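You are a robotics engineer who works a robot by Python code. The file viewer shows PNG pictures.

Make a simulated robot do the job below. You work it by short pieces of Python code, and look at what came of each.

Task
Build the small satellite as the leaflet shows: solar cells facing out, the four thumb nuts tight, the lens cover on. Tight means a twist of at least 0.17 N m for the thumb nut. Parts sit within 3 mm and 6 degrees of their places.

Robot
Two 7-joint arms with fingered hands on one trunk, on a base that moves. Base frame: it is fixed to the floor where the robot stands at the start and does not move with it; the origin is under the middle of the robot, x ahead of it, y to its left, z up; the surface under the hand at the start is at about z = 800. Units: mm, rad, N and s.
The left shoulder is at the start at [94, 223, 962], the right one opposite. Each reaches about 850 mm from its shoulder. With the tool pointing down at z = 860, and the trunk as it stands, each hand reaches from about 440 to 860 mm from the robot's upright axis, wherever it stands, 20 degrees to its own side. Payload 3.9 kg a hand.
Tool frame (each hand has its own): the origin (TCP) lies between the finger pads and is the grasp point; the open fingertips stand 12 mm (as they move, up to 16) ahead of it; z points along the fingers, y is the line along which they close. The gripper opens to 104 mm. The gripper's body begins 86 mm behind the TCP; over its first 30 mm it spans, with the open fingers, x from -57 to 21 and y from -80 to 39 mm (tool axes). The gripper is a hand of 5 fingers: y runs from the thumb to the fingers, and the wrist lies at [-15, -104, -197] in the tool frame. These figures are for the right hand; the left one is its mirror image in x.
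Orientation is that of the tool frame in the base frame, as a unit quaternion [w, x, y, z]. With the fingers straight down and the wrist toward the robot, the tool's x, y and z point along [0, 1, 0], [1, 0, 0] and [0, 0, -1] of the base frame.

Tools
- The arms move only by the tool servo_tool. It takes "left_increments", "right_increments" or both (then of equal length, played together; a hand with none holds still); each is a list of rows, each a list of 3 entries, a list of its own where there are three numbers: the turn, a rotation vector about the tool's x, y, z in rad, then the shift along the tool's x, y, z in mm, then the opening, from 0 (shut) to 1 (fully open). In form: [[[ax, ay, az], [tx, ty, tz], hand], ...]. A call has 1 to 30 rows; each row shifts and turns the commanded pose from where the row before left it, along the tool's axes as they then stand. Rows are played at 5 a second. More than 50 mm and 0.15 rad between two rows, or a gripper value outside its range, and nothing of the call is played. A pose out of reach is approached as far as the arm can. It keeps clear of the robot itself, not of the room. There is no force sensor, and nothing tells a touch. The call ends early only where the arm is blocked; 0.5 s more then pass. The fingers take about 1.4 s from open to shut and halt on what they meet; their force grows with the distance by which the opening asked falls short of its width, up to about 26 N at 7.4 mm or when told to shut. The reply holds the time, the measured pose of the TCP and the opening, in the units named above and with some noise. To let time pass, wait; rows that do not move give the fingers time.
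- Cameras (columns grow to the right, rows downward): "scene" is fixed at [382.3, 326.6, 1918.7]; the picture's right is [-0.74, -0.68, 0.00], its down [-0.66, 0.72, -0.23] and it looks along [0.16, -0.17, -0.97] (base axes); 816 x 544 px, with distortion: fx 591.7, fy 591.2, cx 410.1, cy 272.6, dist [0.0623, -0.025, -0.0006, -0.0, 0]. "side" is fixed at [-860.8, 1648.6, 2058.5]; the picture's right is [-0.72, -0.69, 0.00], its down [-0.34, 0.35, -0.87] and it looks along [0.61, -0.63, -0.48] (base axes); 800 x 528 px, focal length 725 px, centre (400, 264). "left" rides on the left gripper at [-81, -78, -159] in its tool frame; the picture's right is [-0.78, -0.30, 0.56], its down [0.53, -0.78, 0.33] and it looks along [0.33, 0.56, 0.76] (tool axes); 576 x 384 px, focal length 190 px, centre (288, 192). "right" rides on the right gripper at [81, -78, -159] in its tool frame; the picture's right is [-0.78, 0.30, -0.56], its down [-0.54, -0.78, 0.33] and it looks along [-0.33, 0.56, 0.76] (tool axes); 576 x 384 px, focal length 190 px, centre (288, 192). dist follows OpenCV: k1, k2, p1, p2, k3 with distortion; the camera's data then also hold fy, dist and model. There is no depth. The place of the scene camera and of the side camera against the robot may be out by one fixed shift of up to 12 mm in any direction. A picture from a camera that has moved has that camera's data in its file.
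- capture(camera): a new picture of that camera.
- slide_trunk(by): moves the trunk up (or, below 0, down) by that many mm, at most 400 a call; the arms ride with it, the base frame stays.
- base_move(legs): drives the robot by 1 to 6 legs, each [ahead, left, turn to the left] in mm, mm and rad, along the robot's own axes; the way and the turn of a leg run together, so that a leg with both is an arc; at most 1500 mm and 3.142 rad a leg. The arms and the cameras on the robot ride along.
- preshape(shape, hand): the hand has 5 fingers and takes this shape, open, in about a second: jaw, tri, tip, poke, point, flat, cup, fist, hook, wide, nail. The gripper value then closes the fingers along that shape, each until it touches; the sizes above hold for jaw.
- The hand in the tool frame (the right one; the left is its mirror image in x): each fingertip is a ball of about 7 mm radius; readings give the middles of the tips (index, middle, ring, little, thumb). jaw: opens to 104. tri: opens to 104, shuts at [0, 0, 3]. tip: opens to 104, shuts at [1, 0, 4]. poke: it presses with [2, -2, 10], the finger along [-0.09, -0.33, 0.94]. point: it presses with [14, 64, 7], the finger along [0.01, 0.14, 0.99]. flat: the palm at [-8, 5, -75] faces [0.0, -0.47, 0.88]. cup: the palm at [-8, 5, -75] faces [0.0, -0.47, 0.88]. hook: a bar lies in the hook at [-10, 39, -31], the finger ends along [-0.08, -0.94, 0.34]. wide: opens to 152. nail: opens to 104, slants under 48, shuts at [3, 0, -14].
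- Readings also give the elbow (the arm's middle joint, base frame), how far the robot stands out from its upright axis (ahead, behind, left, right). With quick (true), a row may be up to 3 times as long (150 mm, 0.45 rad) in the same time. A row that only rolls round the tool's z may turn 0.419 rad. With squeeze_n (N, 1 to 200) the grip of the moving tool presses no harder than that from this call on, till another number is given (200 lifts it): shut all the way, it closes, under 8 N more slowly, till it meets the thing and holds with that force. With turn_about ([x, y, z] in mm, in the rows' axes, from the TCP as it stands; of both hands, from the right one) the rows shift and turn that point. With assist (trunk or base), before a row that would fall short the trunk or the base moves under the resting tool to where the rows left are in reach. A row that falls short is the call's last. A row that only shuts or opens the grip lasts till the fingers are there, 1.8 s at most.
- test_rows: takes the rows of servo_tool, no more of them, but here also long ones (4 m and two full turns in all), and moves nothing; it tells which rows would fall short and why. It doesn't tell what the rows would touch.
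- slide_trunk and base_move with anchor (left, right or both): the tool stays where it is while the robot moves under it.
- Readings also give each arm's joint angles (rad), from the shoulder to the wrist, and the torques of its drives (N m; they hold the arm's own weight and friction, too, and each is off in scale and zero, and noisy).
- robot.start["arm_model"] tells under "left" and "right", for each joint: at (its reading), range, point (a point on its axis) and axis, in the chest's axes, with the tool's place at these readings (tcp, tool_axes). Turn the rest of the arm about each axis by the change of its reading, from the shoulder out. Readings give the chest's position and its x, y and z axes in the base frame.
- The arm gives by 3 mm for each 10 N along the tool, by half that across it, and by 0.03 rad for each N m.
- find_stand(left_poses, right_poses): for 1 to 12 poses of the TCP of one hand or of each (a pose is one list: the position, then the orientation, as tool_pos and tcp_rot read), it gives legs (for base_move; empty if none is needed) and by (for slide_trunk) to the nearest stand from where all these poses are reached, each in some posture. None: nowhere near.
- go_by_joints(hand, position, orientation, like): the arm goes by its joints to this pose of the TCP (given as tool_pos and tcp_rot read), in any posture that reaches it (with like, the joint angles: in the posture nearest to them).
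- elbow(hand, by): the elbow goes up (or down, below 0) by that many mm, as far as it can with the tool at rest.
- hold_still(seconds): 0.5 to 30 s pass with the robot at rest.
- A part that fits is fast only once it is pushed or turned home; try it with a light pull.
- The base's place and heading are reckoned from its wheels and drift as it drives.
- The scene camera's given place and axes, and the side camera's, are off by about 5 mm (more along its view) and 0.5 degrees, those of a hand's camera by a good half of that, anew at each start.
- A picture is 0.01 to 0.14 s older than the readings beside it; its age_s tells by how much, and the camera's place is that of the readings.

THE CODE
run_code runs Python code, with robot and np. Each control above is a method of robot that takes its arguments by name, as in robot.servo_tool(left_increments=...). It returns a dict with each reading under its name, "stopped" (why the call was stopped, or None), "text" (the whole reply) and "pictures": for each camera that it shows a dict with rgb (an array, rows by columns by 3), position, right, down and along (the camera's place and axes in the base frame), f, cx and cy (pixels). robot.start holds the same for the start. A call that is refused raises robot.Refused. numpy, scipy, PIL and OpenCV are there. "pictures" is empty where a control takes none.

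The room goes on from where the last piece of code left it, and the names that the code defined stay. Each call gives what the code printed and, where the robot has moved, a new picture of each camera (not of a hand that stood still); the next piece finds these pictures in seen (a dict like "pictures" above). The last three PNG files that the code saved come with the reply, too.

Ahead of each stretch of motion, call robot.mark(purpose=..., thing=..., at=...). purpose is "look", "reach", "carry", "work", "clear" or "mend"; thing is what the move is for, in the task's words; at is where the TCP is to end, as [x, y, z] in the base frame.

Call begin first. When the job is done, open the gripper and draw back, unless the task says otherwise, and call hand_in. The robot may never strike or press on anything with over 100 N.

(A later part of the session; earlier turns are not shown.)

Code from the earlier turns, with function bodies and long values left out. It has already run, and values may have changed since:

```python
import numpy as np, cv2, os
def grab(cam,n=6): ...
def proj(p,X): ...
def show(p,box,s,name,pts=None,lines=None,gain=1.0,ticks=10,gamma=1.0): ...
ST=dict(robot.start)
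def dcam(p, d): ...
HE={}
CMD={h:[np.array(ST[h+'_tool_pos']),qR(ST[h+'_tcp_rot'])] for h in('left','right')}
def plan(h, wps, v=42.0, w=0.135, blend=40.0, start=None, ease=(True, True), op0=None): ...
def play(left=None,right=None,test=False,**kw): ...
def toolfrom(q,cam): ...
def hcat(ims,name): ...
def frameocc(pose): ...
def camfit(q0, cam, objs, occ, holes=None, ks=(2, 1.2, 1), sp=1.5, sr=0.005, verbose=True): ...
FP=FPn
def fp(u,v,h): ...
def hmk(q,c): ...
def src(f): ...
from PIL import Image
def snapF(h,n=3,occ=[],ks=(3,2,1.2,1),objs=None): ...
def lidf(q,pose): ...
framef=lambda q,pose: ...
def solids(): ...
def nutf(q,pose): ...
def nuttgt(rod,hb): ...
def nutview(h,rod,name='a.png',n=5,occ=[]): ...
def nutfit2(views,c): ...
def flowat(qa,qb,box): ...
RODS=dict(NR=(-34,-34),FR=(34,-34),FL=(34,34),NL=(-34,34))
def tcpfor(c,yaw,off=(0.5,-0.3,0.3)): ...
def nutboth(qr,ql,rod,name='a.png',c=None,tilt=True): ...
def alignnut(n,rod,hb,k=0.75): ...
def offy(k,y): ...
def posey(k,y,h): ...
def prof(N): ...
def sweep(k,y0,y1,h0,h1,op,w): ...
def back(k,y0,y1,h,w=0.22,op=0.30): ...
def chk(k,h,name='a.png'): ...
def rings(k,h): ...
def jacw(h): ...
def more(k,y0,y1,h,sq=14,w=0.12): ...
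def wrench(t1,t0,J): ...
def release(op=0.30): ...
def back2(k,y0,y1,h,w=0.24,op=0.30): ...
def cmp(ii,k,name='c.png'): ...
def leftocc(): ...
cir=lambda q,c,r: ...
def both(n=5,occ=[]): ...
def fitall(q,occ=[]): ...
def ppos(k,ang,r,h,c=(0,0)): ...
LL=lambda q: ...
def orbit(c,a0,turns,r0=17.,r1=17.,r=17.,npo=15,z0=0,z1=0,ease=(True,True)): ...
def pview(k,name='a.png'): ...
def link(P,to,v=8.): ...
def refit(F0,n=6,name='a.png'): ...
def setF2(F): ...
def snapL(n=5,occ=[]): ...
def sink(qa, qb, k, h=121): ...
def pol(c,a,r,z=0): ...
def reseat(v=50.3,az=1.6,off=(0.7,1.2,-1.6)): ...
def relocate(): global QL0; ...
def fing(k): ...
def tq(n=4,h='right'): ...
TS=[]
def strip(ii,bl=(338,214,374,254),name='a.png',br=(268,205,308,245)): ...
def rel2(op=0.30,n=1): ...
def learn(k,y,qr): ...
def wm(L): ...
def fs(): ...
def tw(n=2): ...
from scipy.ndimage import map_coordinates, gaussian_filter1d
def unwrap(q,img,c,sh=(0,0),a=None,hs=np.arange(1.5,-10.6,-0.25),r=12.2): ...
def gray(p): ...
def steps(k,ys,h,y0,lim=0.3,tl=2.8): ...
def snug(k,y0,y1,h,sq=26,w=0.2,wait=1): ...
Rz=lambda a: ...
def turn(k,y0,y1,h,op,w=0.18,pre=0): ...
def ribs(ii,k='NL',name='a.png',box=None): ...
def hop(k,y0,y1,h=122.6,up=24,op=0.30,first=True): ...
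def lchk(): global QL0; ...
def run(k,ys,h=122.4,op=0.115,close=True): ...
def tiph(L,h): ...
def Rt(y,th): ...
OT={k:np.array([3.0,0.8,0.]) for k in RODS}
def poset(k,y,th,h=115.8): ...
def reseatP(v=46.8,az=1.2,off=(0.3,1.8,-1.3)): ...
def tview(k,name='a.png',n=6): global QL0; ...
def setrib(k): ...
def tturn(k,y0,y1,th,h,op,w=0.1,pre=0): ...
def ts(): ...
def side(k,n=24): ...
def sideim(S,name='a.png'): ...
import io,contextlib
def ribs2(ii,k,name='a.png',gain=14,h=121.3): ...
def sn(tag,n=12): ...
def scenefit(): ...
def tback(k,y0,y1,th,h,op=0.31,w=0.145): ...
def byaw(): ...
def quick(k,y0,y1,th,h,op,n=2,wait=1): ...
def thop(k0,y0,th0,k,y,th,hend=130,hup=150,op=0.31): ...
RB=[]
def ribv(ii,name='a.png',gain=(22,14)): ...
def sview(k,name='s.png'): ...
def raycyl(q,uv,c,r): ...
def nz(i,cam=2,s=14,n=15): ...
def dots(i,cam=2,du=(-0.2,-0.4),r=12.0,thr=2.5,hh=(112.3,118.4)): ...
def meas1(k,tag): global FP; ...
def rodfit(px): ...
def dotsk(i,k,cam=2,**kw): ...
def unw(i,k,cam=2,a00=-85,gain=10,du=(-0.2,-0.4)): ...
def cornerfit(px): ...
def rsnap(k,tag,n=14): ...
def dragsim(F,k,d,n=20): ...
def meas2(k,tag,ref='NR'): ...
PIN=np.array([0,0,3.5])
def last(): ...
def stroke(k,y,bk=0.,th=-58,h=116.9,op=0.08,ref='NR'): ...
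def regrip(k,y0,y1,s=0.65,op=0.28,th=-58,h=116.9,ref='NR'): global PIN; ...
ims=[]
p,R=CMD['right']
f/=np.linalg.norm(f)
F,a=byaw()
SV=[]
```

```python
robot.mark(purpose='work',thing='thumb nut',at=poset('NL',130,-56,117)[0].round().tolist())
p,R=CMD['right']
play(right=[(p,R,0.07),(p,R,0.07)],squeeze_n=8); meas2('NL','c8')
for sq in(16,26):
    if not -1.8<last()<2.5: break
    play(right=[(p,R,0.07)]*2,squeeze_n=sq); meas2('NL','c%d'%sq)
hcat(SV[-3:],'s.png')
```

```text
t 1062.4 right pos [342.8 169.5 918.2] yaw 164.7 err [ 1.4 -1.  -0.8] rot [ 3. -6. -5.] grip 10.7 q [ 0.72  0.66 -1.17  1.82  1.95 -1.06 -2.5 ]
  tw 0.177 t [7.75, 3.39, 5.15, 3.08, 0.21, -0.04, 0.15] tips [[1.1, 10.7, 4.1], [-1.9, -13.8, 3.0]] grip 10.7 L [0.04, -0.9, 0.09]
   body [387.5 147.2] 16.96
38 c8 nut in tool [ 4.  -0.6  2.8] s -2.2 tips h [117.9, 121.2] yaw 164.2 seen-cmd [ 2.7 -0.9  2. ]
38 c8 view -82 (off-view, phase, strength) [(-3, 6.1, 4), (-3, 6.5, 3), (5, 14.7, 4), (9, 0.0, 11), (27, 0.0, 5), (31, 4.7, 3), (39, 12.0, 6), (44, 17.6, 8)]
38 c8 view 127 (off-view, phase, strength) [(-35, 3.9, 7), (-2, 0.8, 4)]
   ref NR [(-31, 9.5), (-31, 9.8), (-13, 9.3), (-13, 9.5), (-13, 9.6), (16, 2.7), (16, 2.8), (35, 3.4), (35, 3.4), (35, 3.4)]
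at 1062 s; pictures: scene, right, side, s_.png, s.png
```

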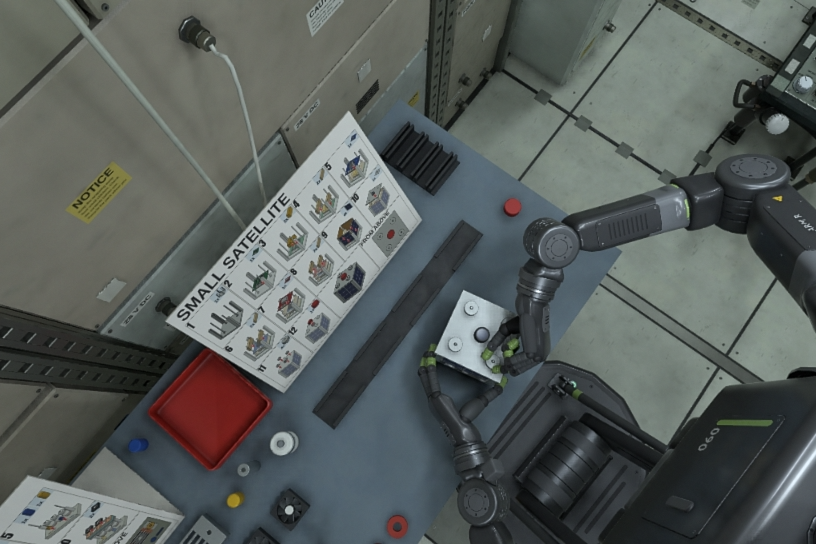

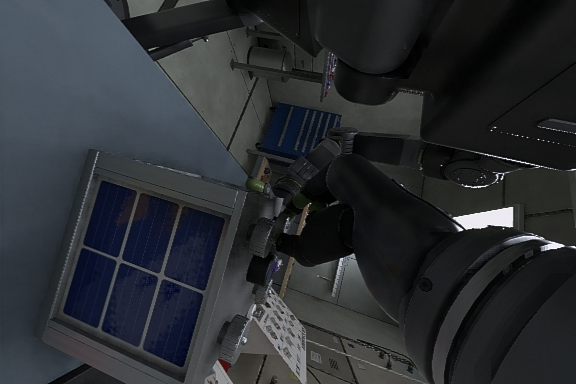

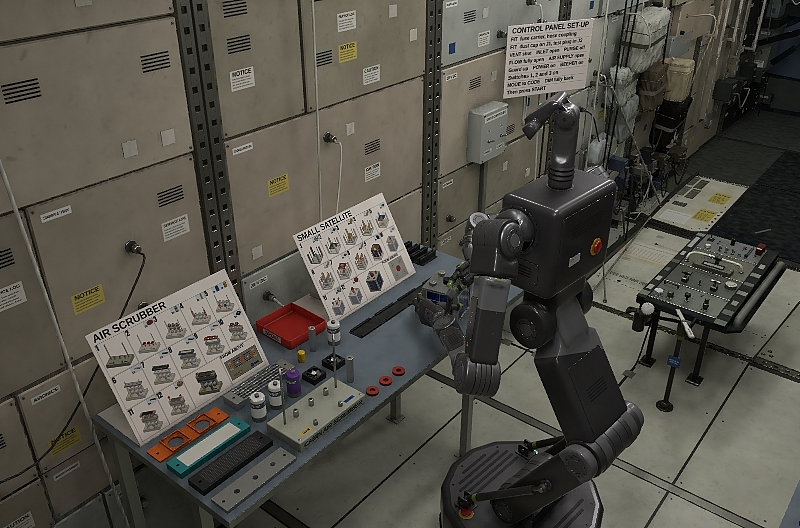

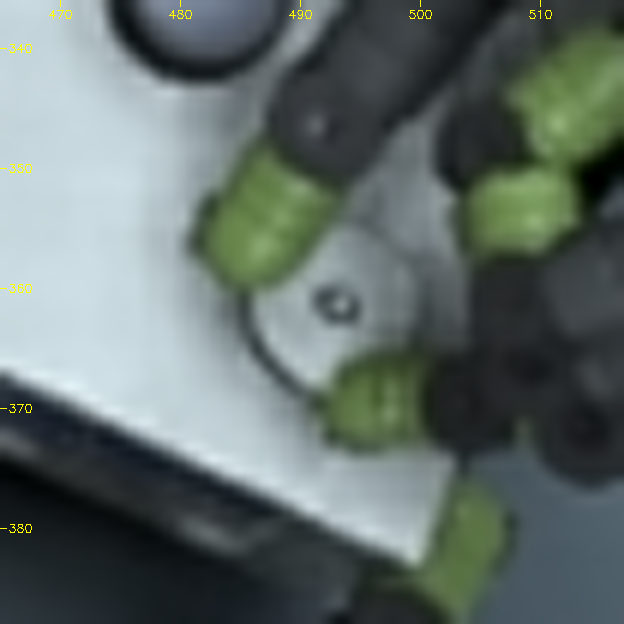

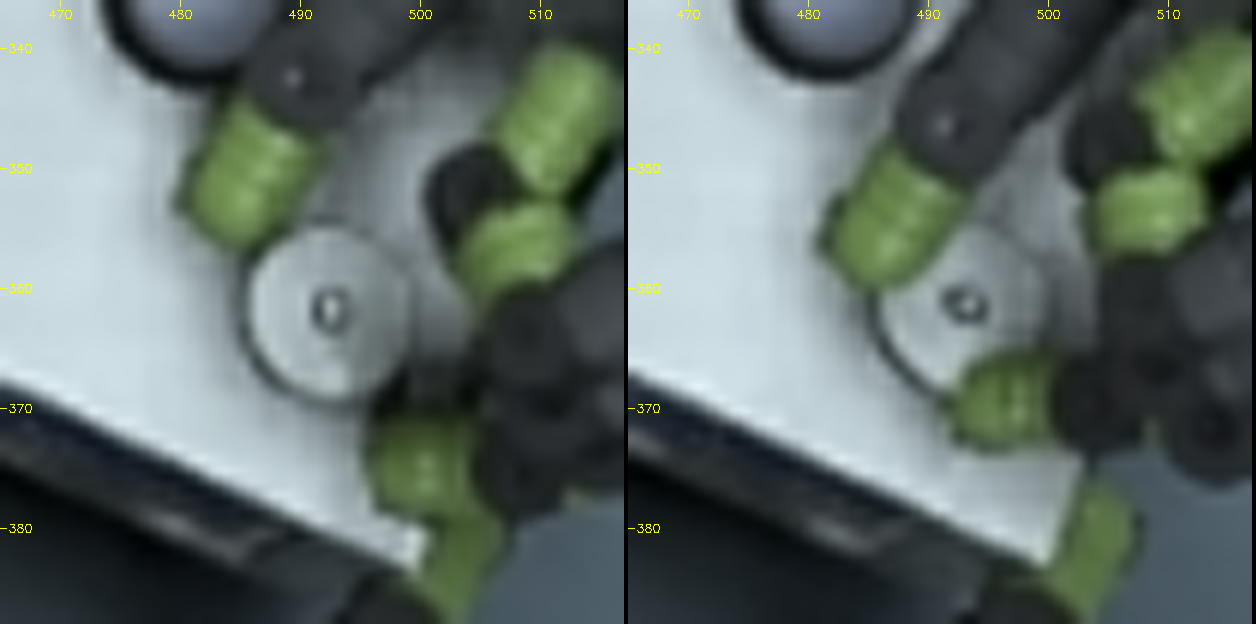

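```python
def sidev(ii,name='a.png',r_=30):
    ims=[]
    for i in ii:
        k,tag,qr,ql,F,st=RB[i]; c=F[0]+F[1]@[RODS[k][0]-0.5,RODS[k][1]-0.4,116.4]; p,R=toolfrom(qr,'R'); T=np.array(st['right_fingertips']); col=[]
        for q,g in ((ql,1.6),(qr,3.0)):
            u=proj(q,c[None])[0]; col.append(show(q,np.r_[u-r_,u+r_].astype(int),10,None,gain=g)[:20*r_,:20*r_])
        ims.append(np.vstack(col))
    hcat(ims,name)
sidev((37,38))
qd=grab('side',8); u=proj(dcam(qd,HE['D']) if 'D' in HE else qd,fp(-34,34,116)[None])[0]; print(HE.keys(),u)
Image.fromarray(show(qd,np.r_[u-30,u+30].astype(int),12,None,gain=1.8)).save('b.png')
```

```text
dict_keys(['S', 'R', 'L']) [451.9791538  289.84978125]
at 1062 s; pictures: a.png, b.png
```

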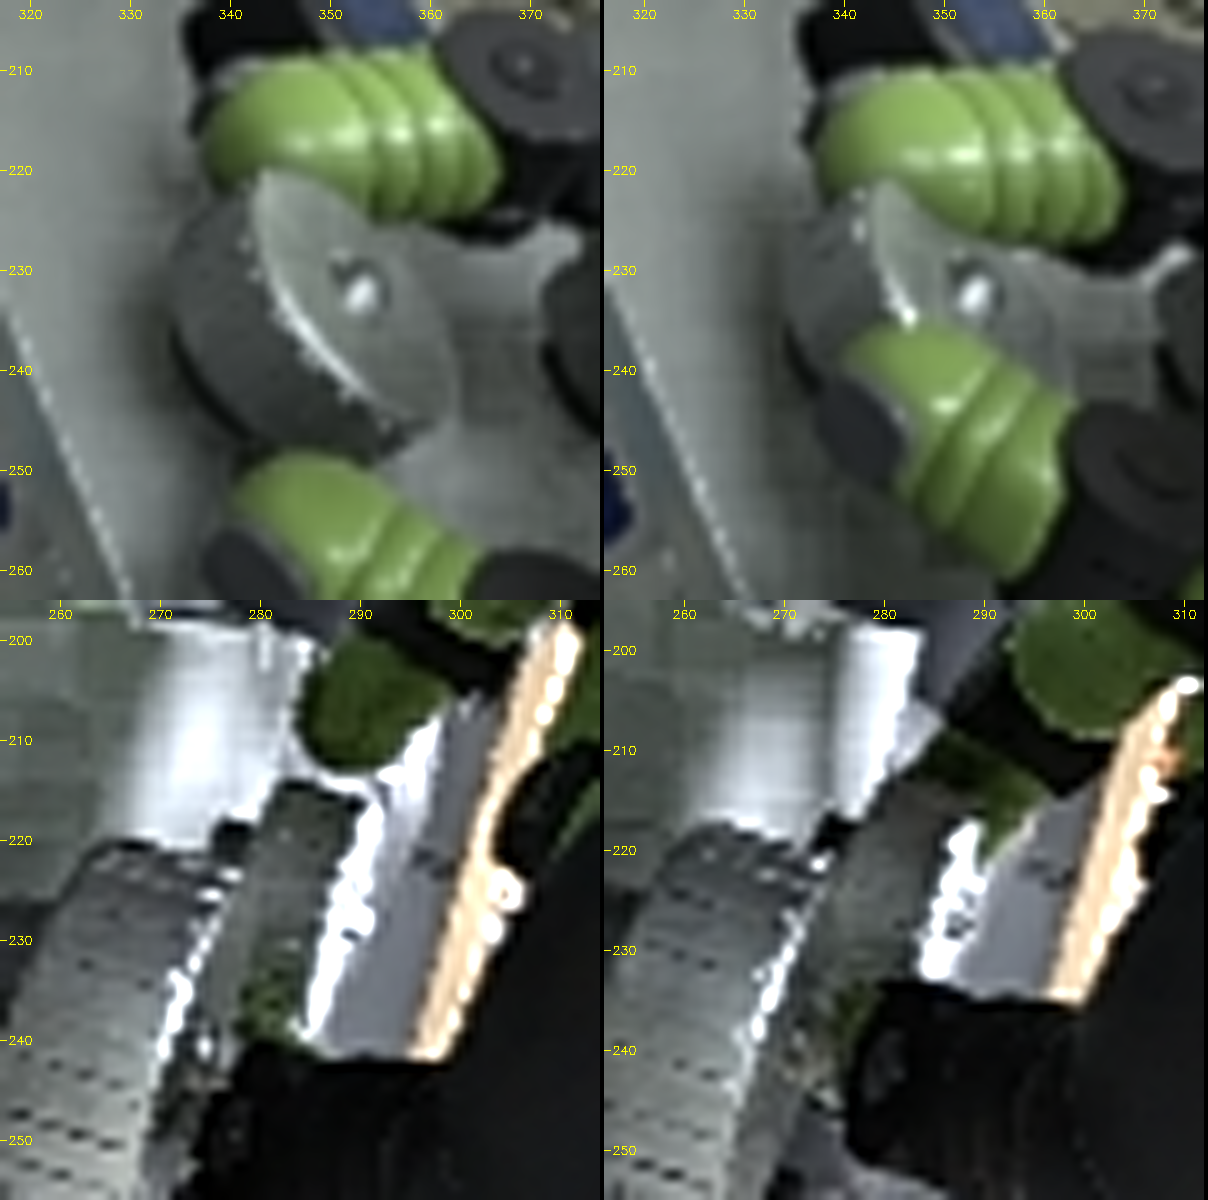

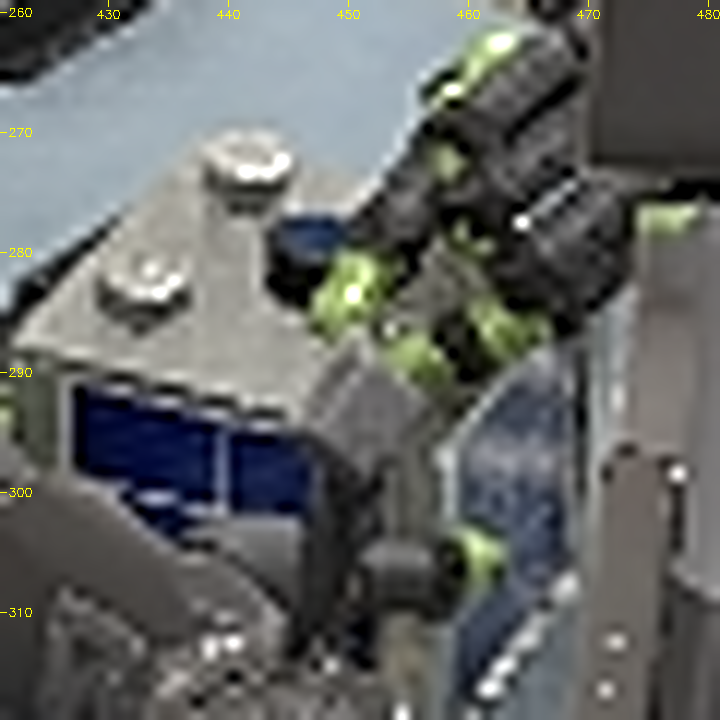

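```python
D=[]
for i,(k,tag,qr,ql,F,st) in enumerate(RB):
    if i in(13,17,20,21,25,30) or st['right_grip_width']>24 and i!=36: continue
    p,R=toolfrom(qr,'R'); T=np.array(st['right_fingertips']); c=F[0]+F[1]@[RODS[k][0]-0.3,RODS[k][1]-0.4,0]; by=np.degrees(np.arctan2(F[1][1,0],F[1][0,0])); row=[]
    for j in(0,4):
        d=p+R@T[j]-c; row+= [np.hypot(*d[:2]),d[2],(np.degrees(np.arctan2(d[1],d[0]))-by)%360]; D.append((i,j,*row[-3:]))
    print(i,k,tag,'g %.1f'%st['right_grip_width'],' idx r %.1f h %.1f az %.0f | th r %.1f h %.1f az %.0f'%tuple(row))
im=np.full((700,900,3),255,np.uint8)
for r in range(8,22): cv2.line(im,((r-8)*60+30,0),((r-8)*60+30,700),(220,220,220)); cv2.putText(im,str(r),((r-8)*60+20,690),0,0.5,(0,0,0))
for h in range(112,123): cv2.line(im,(0,(123-h)*58),(900,(123-h)*58),(220,220,220)); cv2.putText(im,str(h),(0,(123-h)*58),0,0.5,(0,0,0))
for i,j,r,h,a in D: cv2.putText(im,str(i),(int((r-8)*60+22),int((123-h)*58)),0,0.55,(200,0,0) if j==0 else (0,0,220),2)
Image.fromarray(im).save('a.png')
```

```text
1 FR closed190 g 14.7  idx r 10.2 h 114.3 az 191 | th r 15.2 h 118.2 az 7
2 FR 158 g 11.7  idx r 12.1 h 115.2 az 146 | th r 14.0 h 117.3 az 345
4 FR closed188 g 15.8  idx r 13.0 h 115.7 az 175 | th r 17.6 h 117.8 az 5
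5 FR 171 g 16.2  idx r 13.8 h 115.0 az 167 | th r 18.5 h 117.5 az 349
6 FR 162 g 16.0  idx r 13.2 h 116.2 az 159 | th r 18.4 h 117.9 az 338
7 FR 151 g 15.6  idx r 13.3 h 116.6 az 149 | th r 18.3 h 118.5 az 327
8 FR 139 g 15.2  idx r 13.5 h 115.1 az 114 | th r 16.9 h 116.6 az 329
10 FL c168 g 14.6  idx r 18.0 h 115.1 az 164 | th r 19.2 h 117.3 az 348
11 FL 155 g 11.6  idx r 12.3 h 116.2 az 156 | th r 12.8 h 119.4 az 329
12 FL 143 g 13.3  idx r 14.0 h 115.6 az 159 | th r 13.8 h 118.6 az 304
15 FL c168 g 14.8  idx r 18.7 h 115.2 az 160 | th r 18.2 h 117.5 az 351
16 FL 155 g 14.2  idx r 11.5 h 114.7 az 130 | th r 12.8 h 119.3 az 359
19 FL c150 g 14.1  idx r 12.4 h 115.9 az 170 | th r 14.7 h 118.0 az 344
24 NL c153 g 16.0  idx r 10.3 h 115.4 az 107 | th r 13.2 h 117.1 az 325
28 NL c170 g 14.1  idx r 13.1 h 114.2 az 171 | th r 15.0 h 117.2 az 270
29 NL wait g 14.1  idx r 13.5 h 113.9 az 173 | th r 15.9 h 116.4 az 271
32 NL c153 g 16.4  idx r 14.2 h 115.1 az 124 | th r 16.5 h 116.8 az 315
33 NL 143 g 13.8  idx r 11.3 h 116.6 az 103 | th r 13.8 h 119.3 az 324
35 NL c154 g 11.0  idx r 16.4 h 113.7 az 204 | th r 18.8 h 116.0 az 259
36 NL o166 g 26.9  idx r 16.5 h 114.2 az 206 | th r 25.0 h 114.9 az 308
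38 NL c8 g 10.7  idx r 11.8 h 117.9 az 135 | th r 13.4 h 121.2 az 342
at 1062 s; pictures: a.png
```

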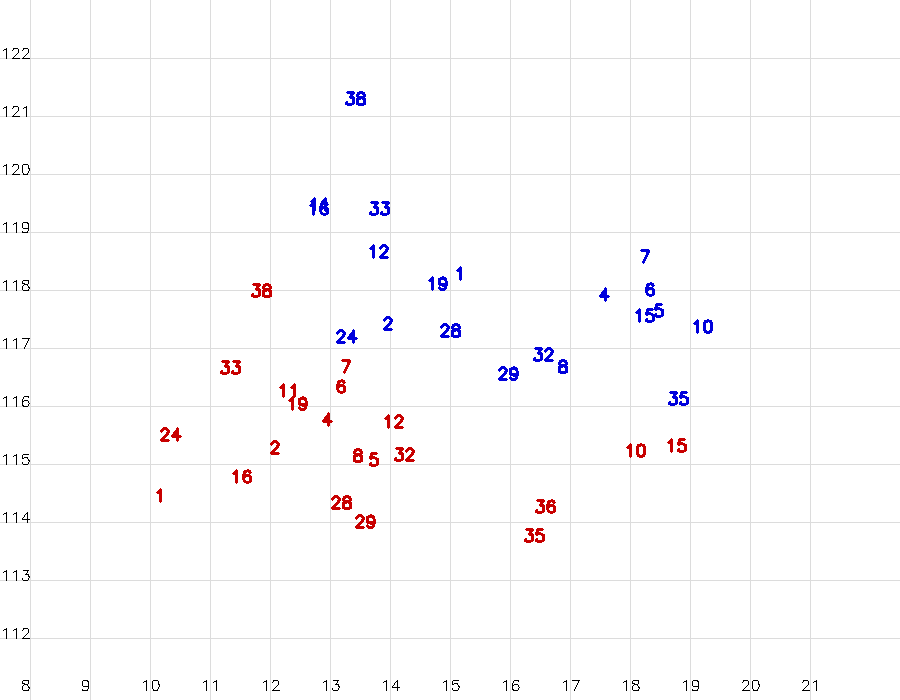

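```python
def stroke(k,y,bk=0.,th=-56,h=116.5,op=0.07,ref='NR',sq=26):
    p,R=poset(k,y,th,h); f=R[:,2]*[1,1,0]; f/=np.linalg.norm(f)
    play(right=[(p-bk*f,R,op)],squeeze_n=sq,quick=True); meas2(k,'%d'%y,ref)
stroke('NL',154,bk=1.0,sq=8,h=116.0); hcat(SV[-2:],'s.png'); sidev((38,39))
```

```text
t 1063.1 right pos [342.5 168.6 918.1] yaw 153.9 err [ 2.  -1.2  0.1] rot [ 6. -3. -3.] grip 11.3 q [ 0.65  0.72 -1.17  1.94  1.83 -0.86 -2.34]
  tw 0.193 t [6.58, 5.14, 5.04, 3.59, 0.24, -0.05, 0.17] tips [[0.9, 10.2, 3.3], [-1.4, -16.4, 3.2]] grip 11.3 L [-0.02, -0.84, 0.08]
   body [387.  145.9] 17.01
39 154 nut in tool [ 3.5 -1.4  2. ] s -2.7 tips h [117.7, 119.8] yaw 153.3 seen-cmd [ 2.6 -0.8  2.1]
39 154 view -93 (off-view, phase, strength) [(3, 1.3, 5), (4, 1.7, 4), (22, 1.8, 3), (30, 10.2, 4), (33, 13.4, 10), (41, 2.9, 3)]
39 154 view 127 (off-view, phase, strength) [(-25, 13.3, 4), (-24, 14.2, 5), (-15, 5.1, 3)]
   ref NR [(-34, 7.5), (-16, 7.6), (2, 7.9), (2, 7.9), (20, 8.0), (31, 1.3), (32, 1.4), (32, 1.6), (32, 2.2)]
at 1063 s; pictures: scene, right, side, s_.png, s.png, a.png
```

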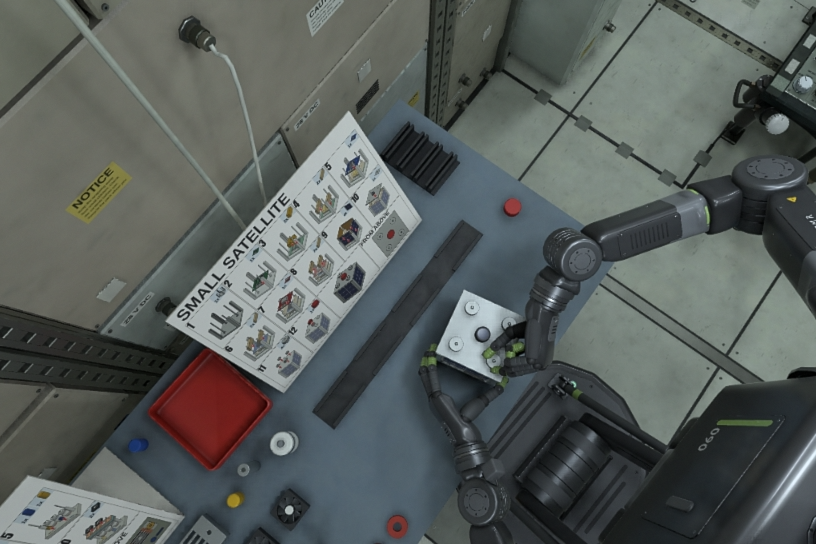

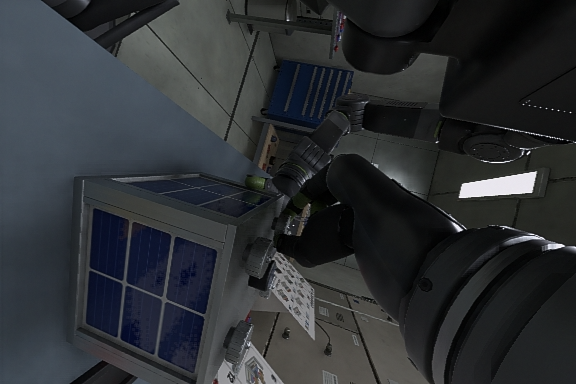

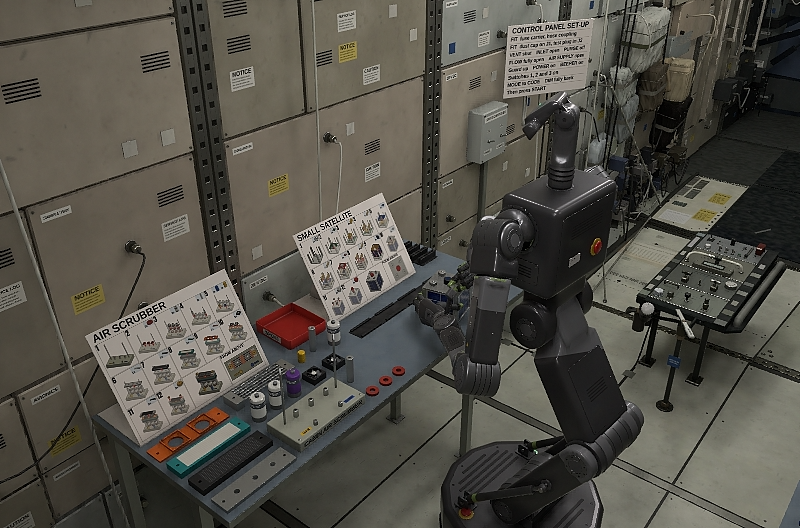

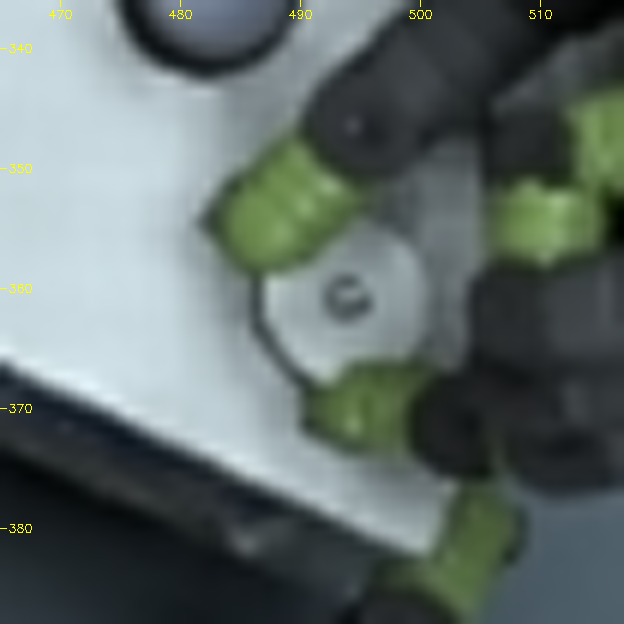

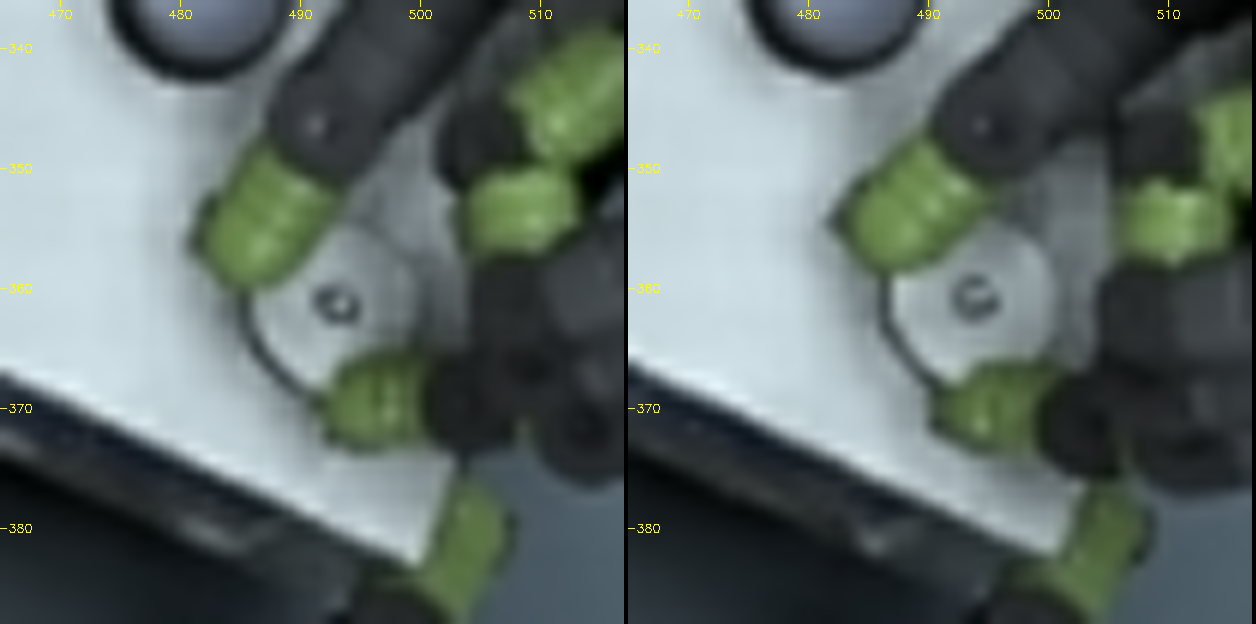

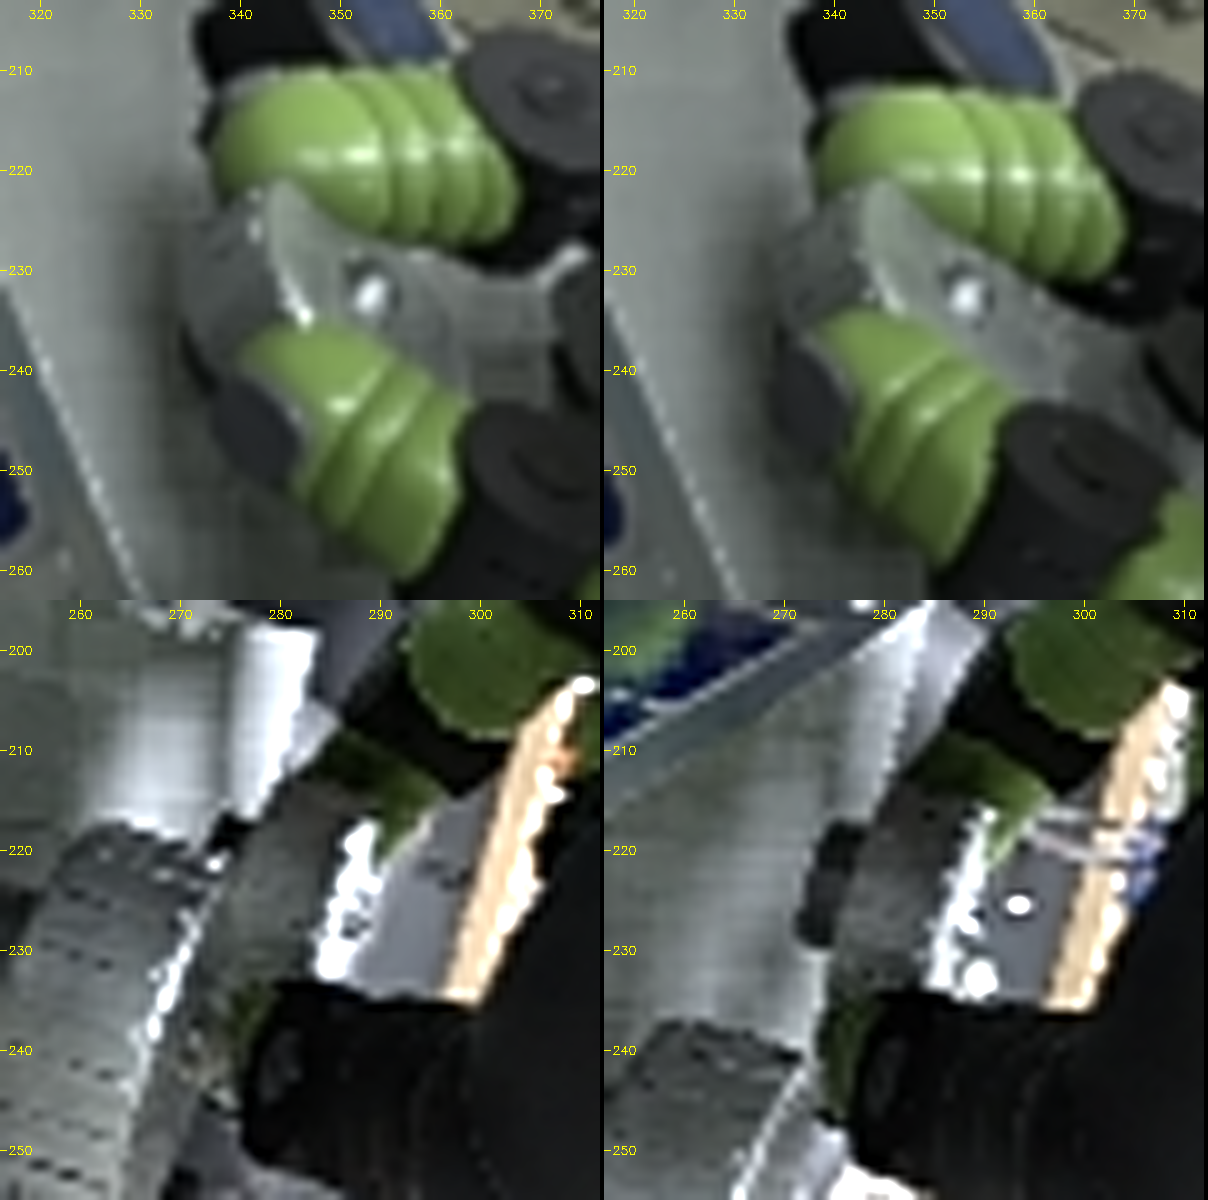

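```python
F,a=byaw(); setF2((F[0]+[0.08,0.2,0],F[1])); QLN=snapF('left',6,ks=(4,3,2,1.2,1))
def ribs3(ii,k,name='a.png',gain=11,h=121.4):
    ims=[]; c=fp(RODS[k][0]-0.4,RODS[k][1]-0.4,h)
    for i in ii:
        qq={a:b for a,b in QLN.items() if a!='spl'}; qq['f32']=TS[i][2]['f32']; qq['rgb']=TS[i][2]['rgb']
        with contextlib.redirect_stdout(io.StringIO()):
            q2=camfit(qq,'L',[(FP,framef)],hmk(qq,'L')+frameocc(FP)+solids()+[('cap',c-[0,0,4],c+[0,0,10],30)],ks=(6,4,2.5,1.5,1.2,1),sp=3,sr=.01)
        U,a0=unwrap(q2,gray(qq),c,hs=np.arange(2,-8.1,-0.25),r=12.); Hh=U-gaussian_filter1d(U,7,axis=1)
        im=np.clip(128+Hh*gain,0,255).astype(np.uint8); im=cv2.resize(im,None,fx=5,fy=2,interpolation=cv2.INTER_CUBIC); im[:,::90]=220
        cv2.putText(im,'%d: %s tw %.2f'%(i,TS[i][0],wm(TS[i][3])[0]),(5,76),0,0.55,255,2)
        u=proj(q2,c[None]-[0,0,4])[0]; th=cv2.resize(show(qq,np.r_[u-20,u+20].astype(int),4,None,gain=1.4)[:160,:160],(82,82)).mean(2).astype(np.uint8); ims.append(np.hstack([im[:82],th]))
    return np.vstack(ims)
A=ribs3(range(0,18),'NL'); B=ribs3(range(17,35),'NL'); Image.fromarray(np.hstack([A,B])).save('a.png')
```

```text
body [387.  145.9] 17.01
camfit L edges 79 0.05 holes 0 moved [0.59 0.56 0.12]
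left seen [373.6 192.1 868.7] yaw 18.89 minus cmd [ 1.7  0.9 -2.4] [ -2.7 -10.4   7.5]
at 1063 s; pictures: a.png
```

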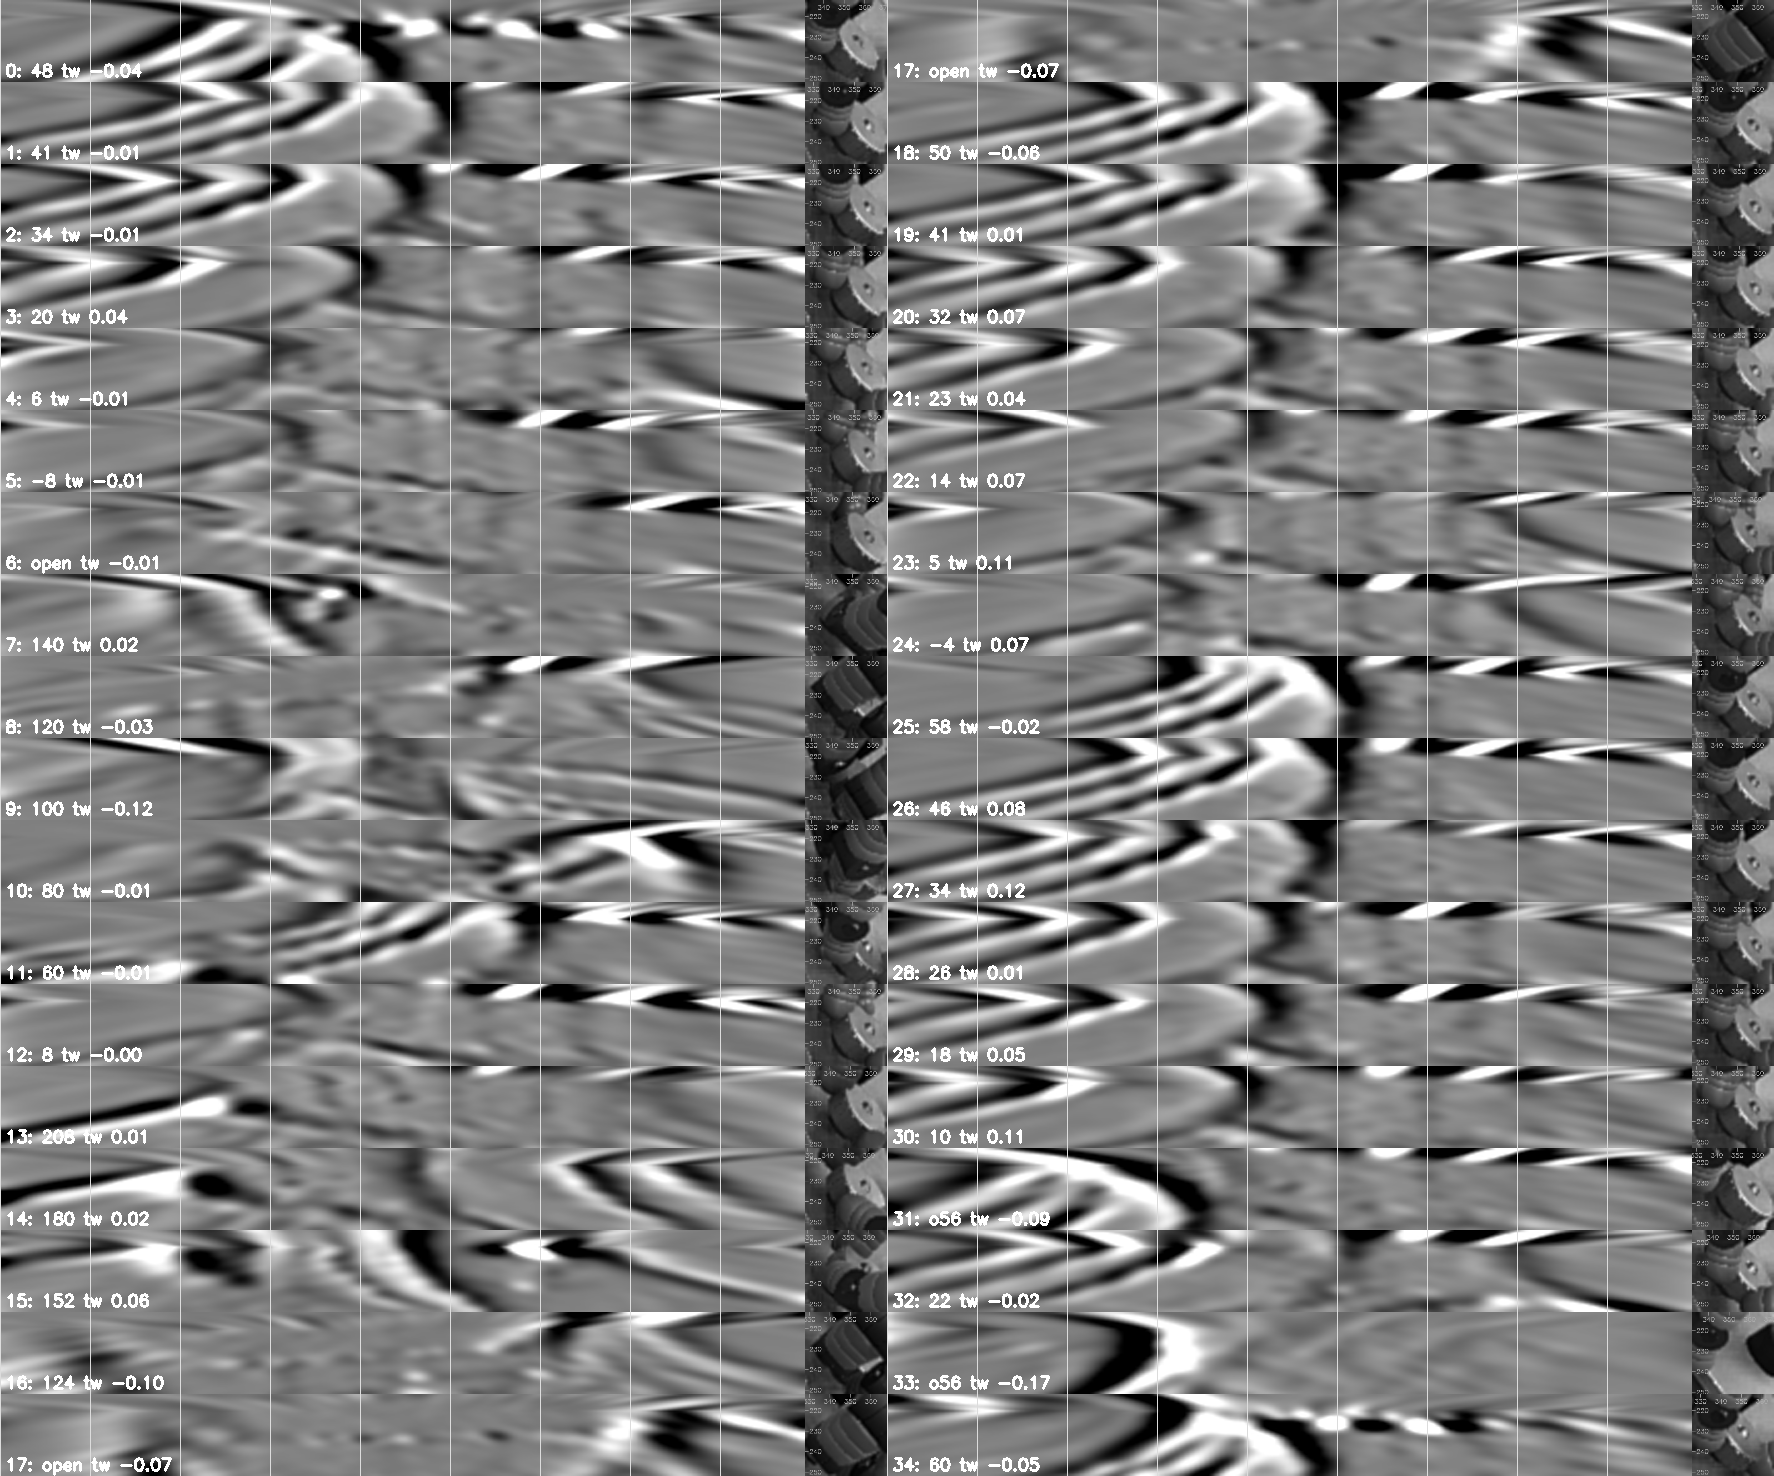

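```python
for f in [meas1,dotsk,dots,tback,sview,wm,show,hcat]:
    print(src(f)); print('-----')
for i in range(len(RB)-14,len(RB)):
    print(i,RB[i][0],RB[i][1])
from PIL import Image
for c in ['right','left','scene']:
    q=robot.capture(camera=c)['pictures'][c]
    Image.fromarray(q['rgb']).resize((q['rgb'].shape[1]*2,q['rgb'].shape[0]*2),Image.LANCZOS).save(c+'_now.png')
```

```text
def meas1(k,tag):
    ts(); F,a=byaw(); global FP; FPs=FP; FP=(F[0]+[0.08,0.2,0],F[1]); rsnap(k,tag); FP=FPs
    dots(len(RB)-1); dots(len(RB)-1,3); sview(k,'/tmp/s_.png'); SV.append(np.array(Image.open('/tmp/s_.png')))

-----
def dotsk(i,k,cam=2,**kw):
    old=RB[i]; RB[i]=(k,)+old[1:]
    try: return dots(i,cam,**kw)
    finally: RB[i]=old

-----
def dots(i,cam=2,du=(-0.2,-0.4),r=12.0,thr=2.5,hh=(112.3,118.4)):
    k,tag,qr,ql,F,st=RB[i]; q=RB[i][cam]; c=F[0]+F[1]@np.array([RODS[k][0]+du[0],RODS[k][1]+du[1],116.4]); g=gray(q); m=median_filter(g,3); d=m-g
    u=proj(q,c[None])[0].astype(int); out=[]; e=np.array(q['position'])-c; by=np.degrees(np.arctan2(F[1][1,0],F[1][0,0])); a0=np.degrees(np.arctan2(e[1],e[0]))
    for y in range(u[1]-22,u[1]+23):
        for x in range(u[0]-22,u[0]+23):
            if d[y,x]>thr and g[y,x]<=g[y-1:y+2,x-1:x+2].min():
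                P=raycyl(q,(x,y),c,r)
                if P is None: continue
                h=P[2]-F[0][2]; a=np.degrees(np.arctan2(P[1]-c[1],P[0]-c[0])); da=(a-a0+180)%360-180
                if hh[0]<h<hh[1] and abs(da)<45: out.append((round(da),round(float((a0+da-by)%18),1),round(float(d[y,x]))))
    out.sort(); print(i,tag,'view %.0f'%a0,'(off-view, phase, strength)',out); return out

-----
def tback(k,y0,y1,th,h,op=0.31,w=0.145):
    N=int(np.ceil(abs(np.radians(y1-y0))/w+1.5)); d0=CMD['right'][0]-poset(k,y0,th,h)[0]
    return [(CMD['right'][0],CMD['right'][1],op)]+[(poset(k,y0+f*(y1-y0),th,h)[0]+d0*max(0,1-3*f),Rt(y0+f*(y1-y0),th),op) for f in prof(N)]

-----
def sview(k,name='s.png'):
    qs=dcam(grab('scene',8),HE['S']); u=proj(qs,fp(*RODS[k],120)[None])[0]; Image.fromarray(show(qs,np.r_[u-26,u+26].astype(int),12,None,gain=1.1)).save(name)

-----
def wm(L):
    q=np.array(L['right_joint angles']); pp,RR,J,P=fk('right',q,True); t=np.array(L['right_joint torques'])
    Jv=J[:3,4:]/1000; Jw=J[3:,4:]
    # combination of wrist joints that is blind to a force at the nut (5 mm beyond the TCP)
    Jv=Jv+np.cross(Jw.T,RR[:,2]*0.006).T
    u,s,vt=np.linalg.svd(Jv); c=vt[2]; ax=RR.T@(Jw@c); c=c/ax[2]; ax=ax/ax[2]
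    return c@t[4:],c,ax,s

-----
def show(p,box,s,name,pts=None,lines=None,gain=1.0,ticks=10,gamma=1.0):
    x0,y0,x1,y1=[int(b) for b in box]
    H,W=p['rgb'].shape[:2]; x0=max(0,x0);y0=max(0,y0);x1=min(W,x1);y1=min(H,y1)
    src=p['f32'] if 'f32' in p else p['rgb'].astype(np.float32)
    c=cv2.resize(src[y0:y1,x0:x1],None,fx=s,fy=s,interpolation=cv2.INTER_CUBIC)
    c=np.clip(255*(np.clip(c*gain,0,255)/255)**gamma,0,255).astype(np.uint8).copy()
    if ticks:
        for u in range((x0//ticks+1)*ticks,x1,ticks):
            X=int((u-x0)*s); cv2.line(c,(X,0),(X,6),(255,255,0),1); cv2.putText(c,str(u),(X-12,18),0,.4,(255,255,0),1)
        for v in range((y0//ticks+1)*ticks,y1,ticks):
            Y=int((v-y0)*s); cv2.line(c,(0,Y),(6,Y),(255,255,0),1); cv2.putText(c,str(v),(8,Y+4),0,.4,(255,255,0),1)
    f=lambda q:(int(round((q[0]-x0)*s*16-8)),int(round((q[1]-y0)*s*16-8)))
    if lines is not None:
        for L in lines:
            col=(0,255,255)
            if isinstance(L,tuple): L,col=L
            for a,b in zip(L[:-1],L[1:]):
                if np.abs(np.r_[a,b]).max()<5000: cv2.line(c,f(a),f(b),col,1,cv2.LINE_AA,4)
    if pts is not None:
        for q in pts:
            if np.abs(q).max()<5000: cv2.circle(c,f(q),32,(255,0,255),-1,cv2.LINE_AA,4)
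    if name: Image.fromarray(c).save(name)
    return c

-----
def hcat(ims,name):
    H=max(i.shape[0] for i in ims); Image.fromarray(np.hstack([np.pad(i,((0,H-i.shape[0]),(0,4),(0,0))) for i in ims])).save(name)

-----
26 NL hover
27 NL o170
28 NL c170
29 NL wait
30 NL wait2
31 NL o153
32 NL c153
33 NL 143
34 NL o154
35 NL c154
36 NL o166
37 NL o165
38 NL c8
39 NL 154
at 1063 s; pictures: right_now.png, left_now.png, scene_now.png
```

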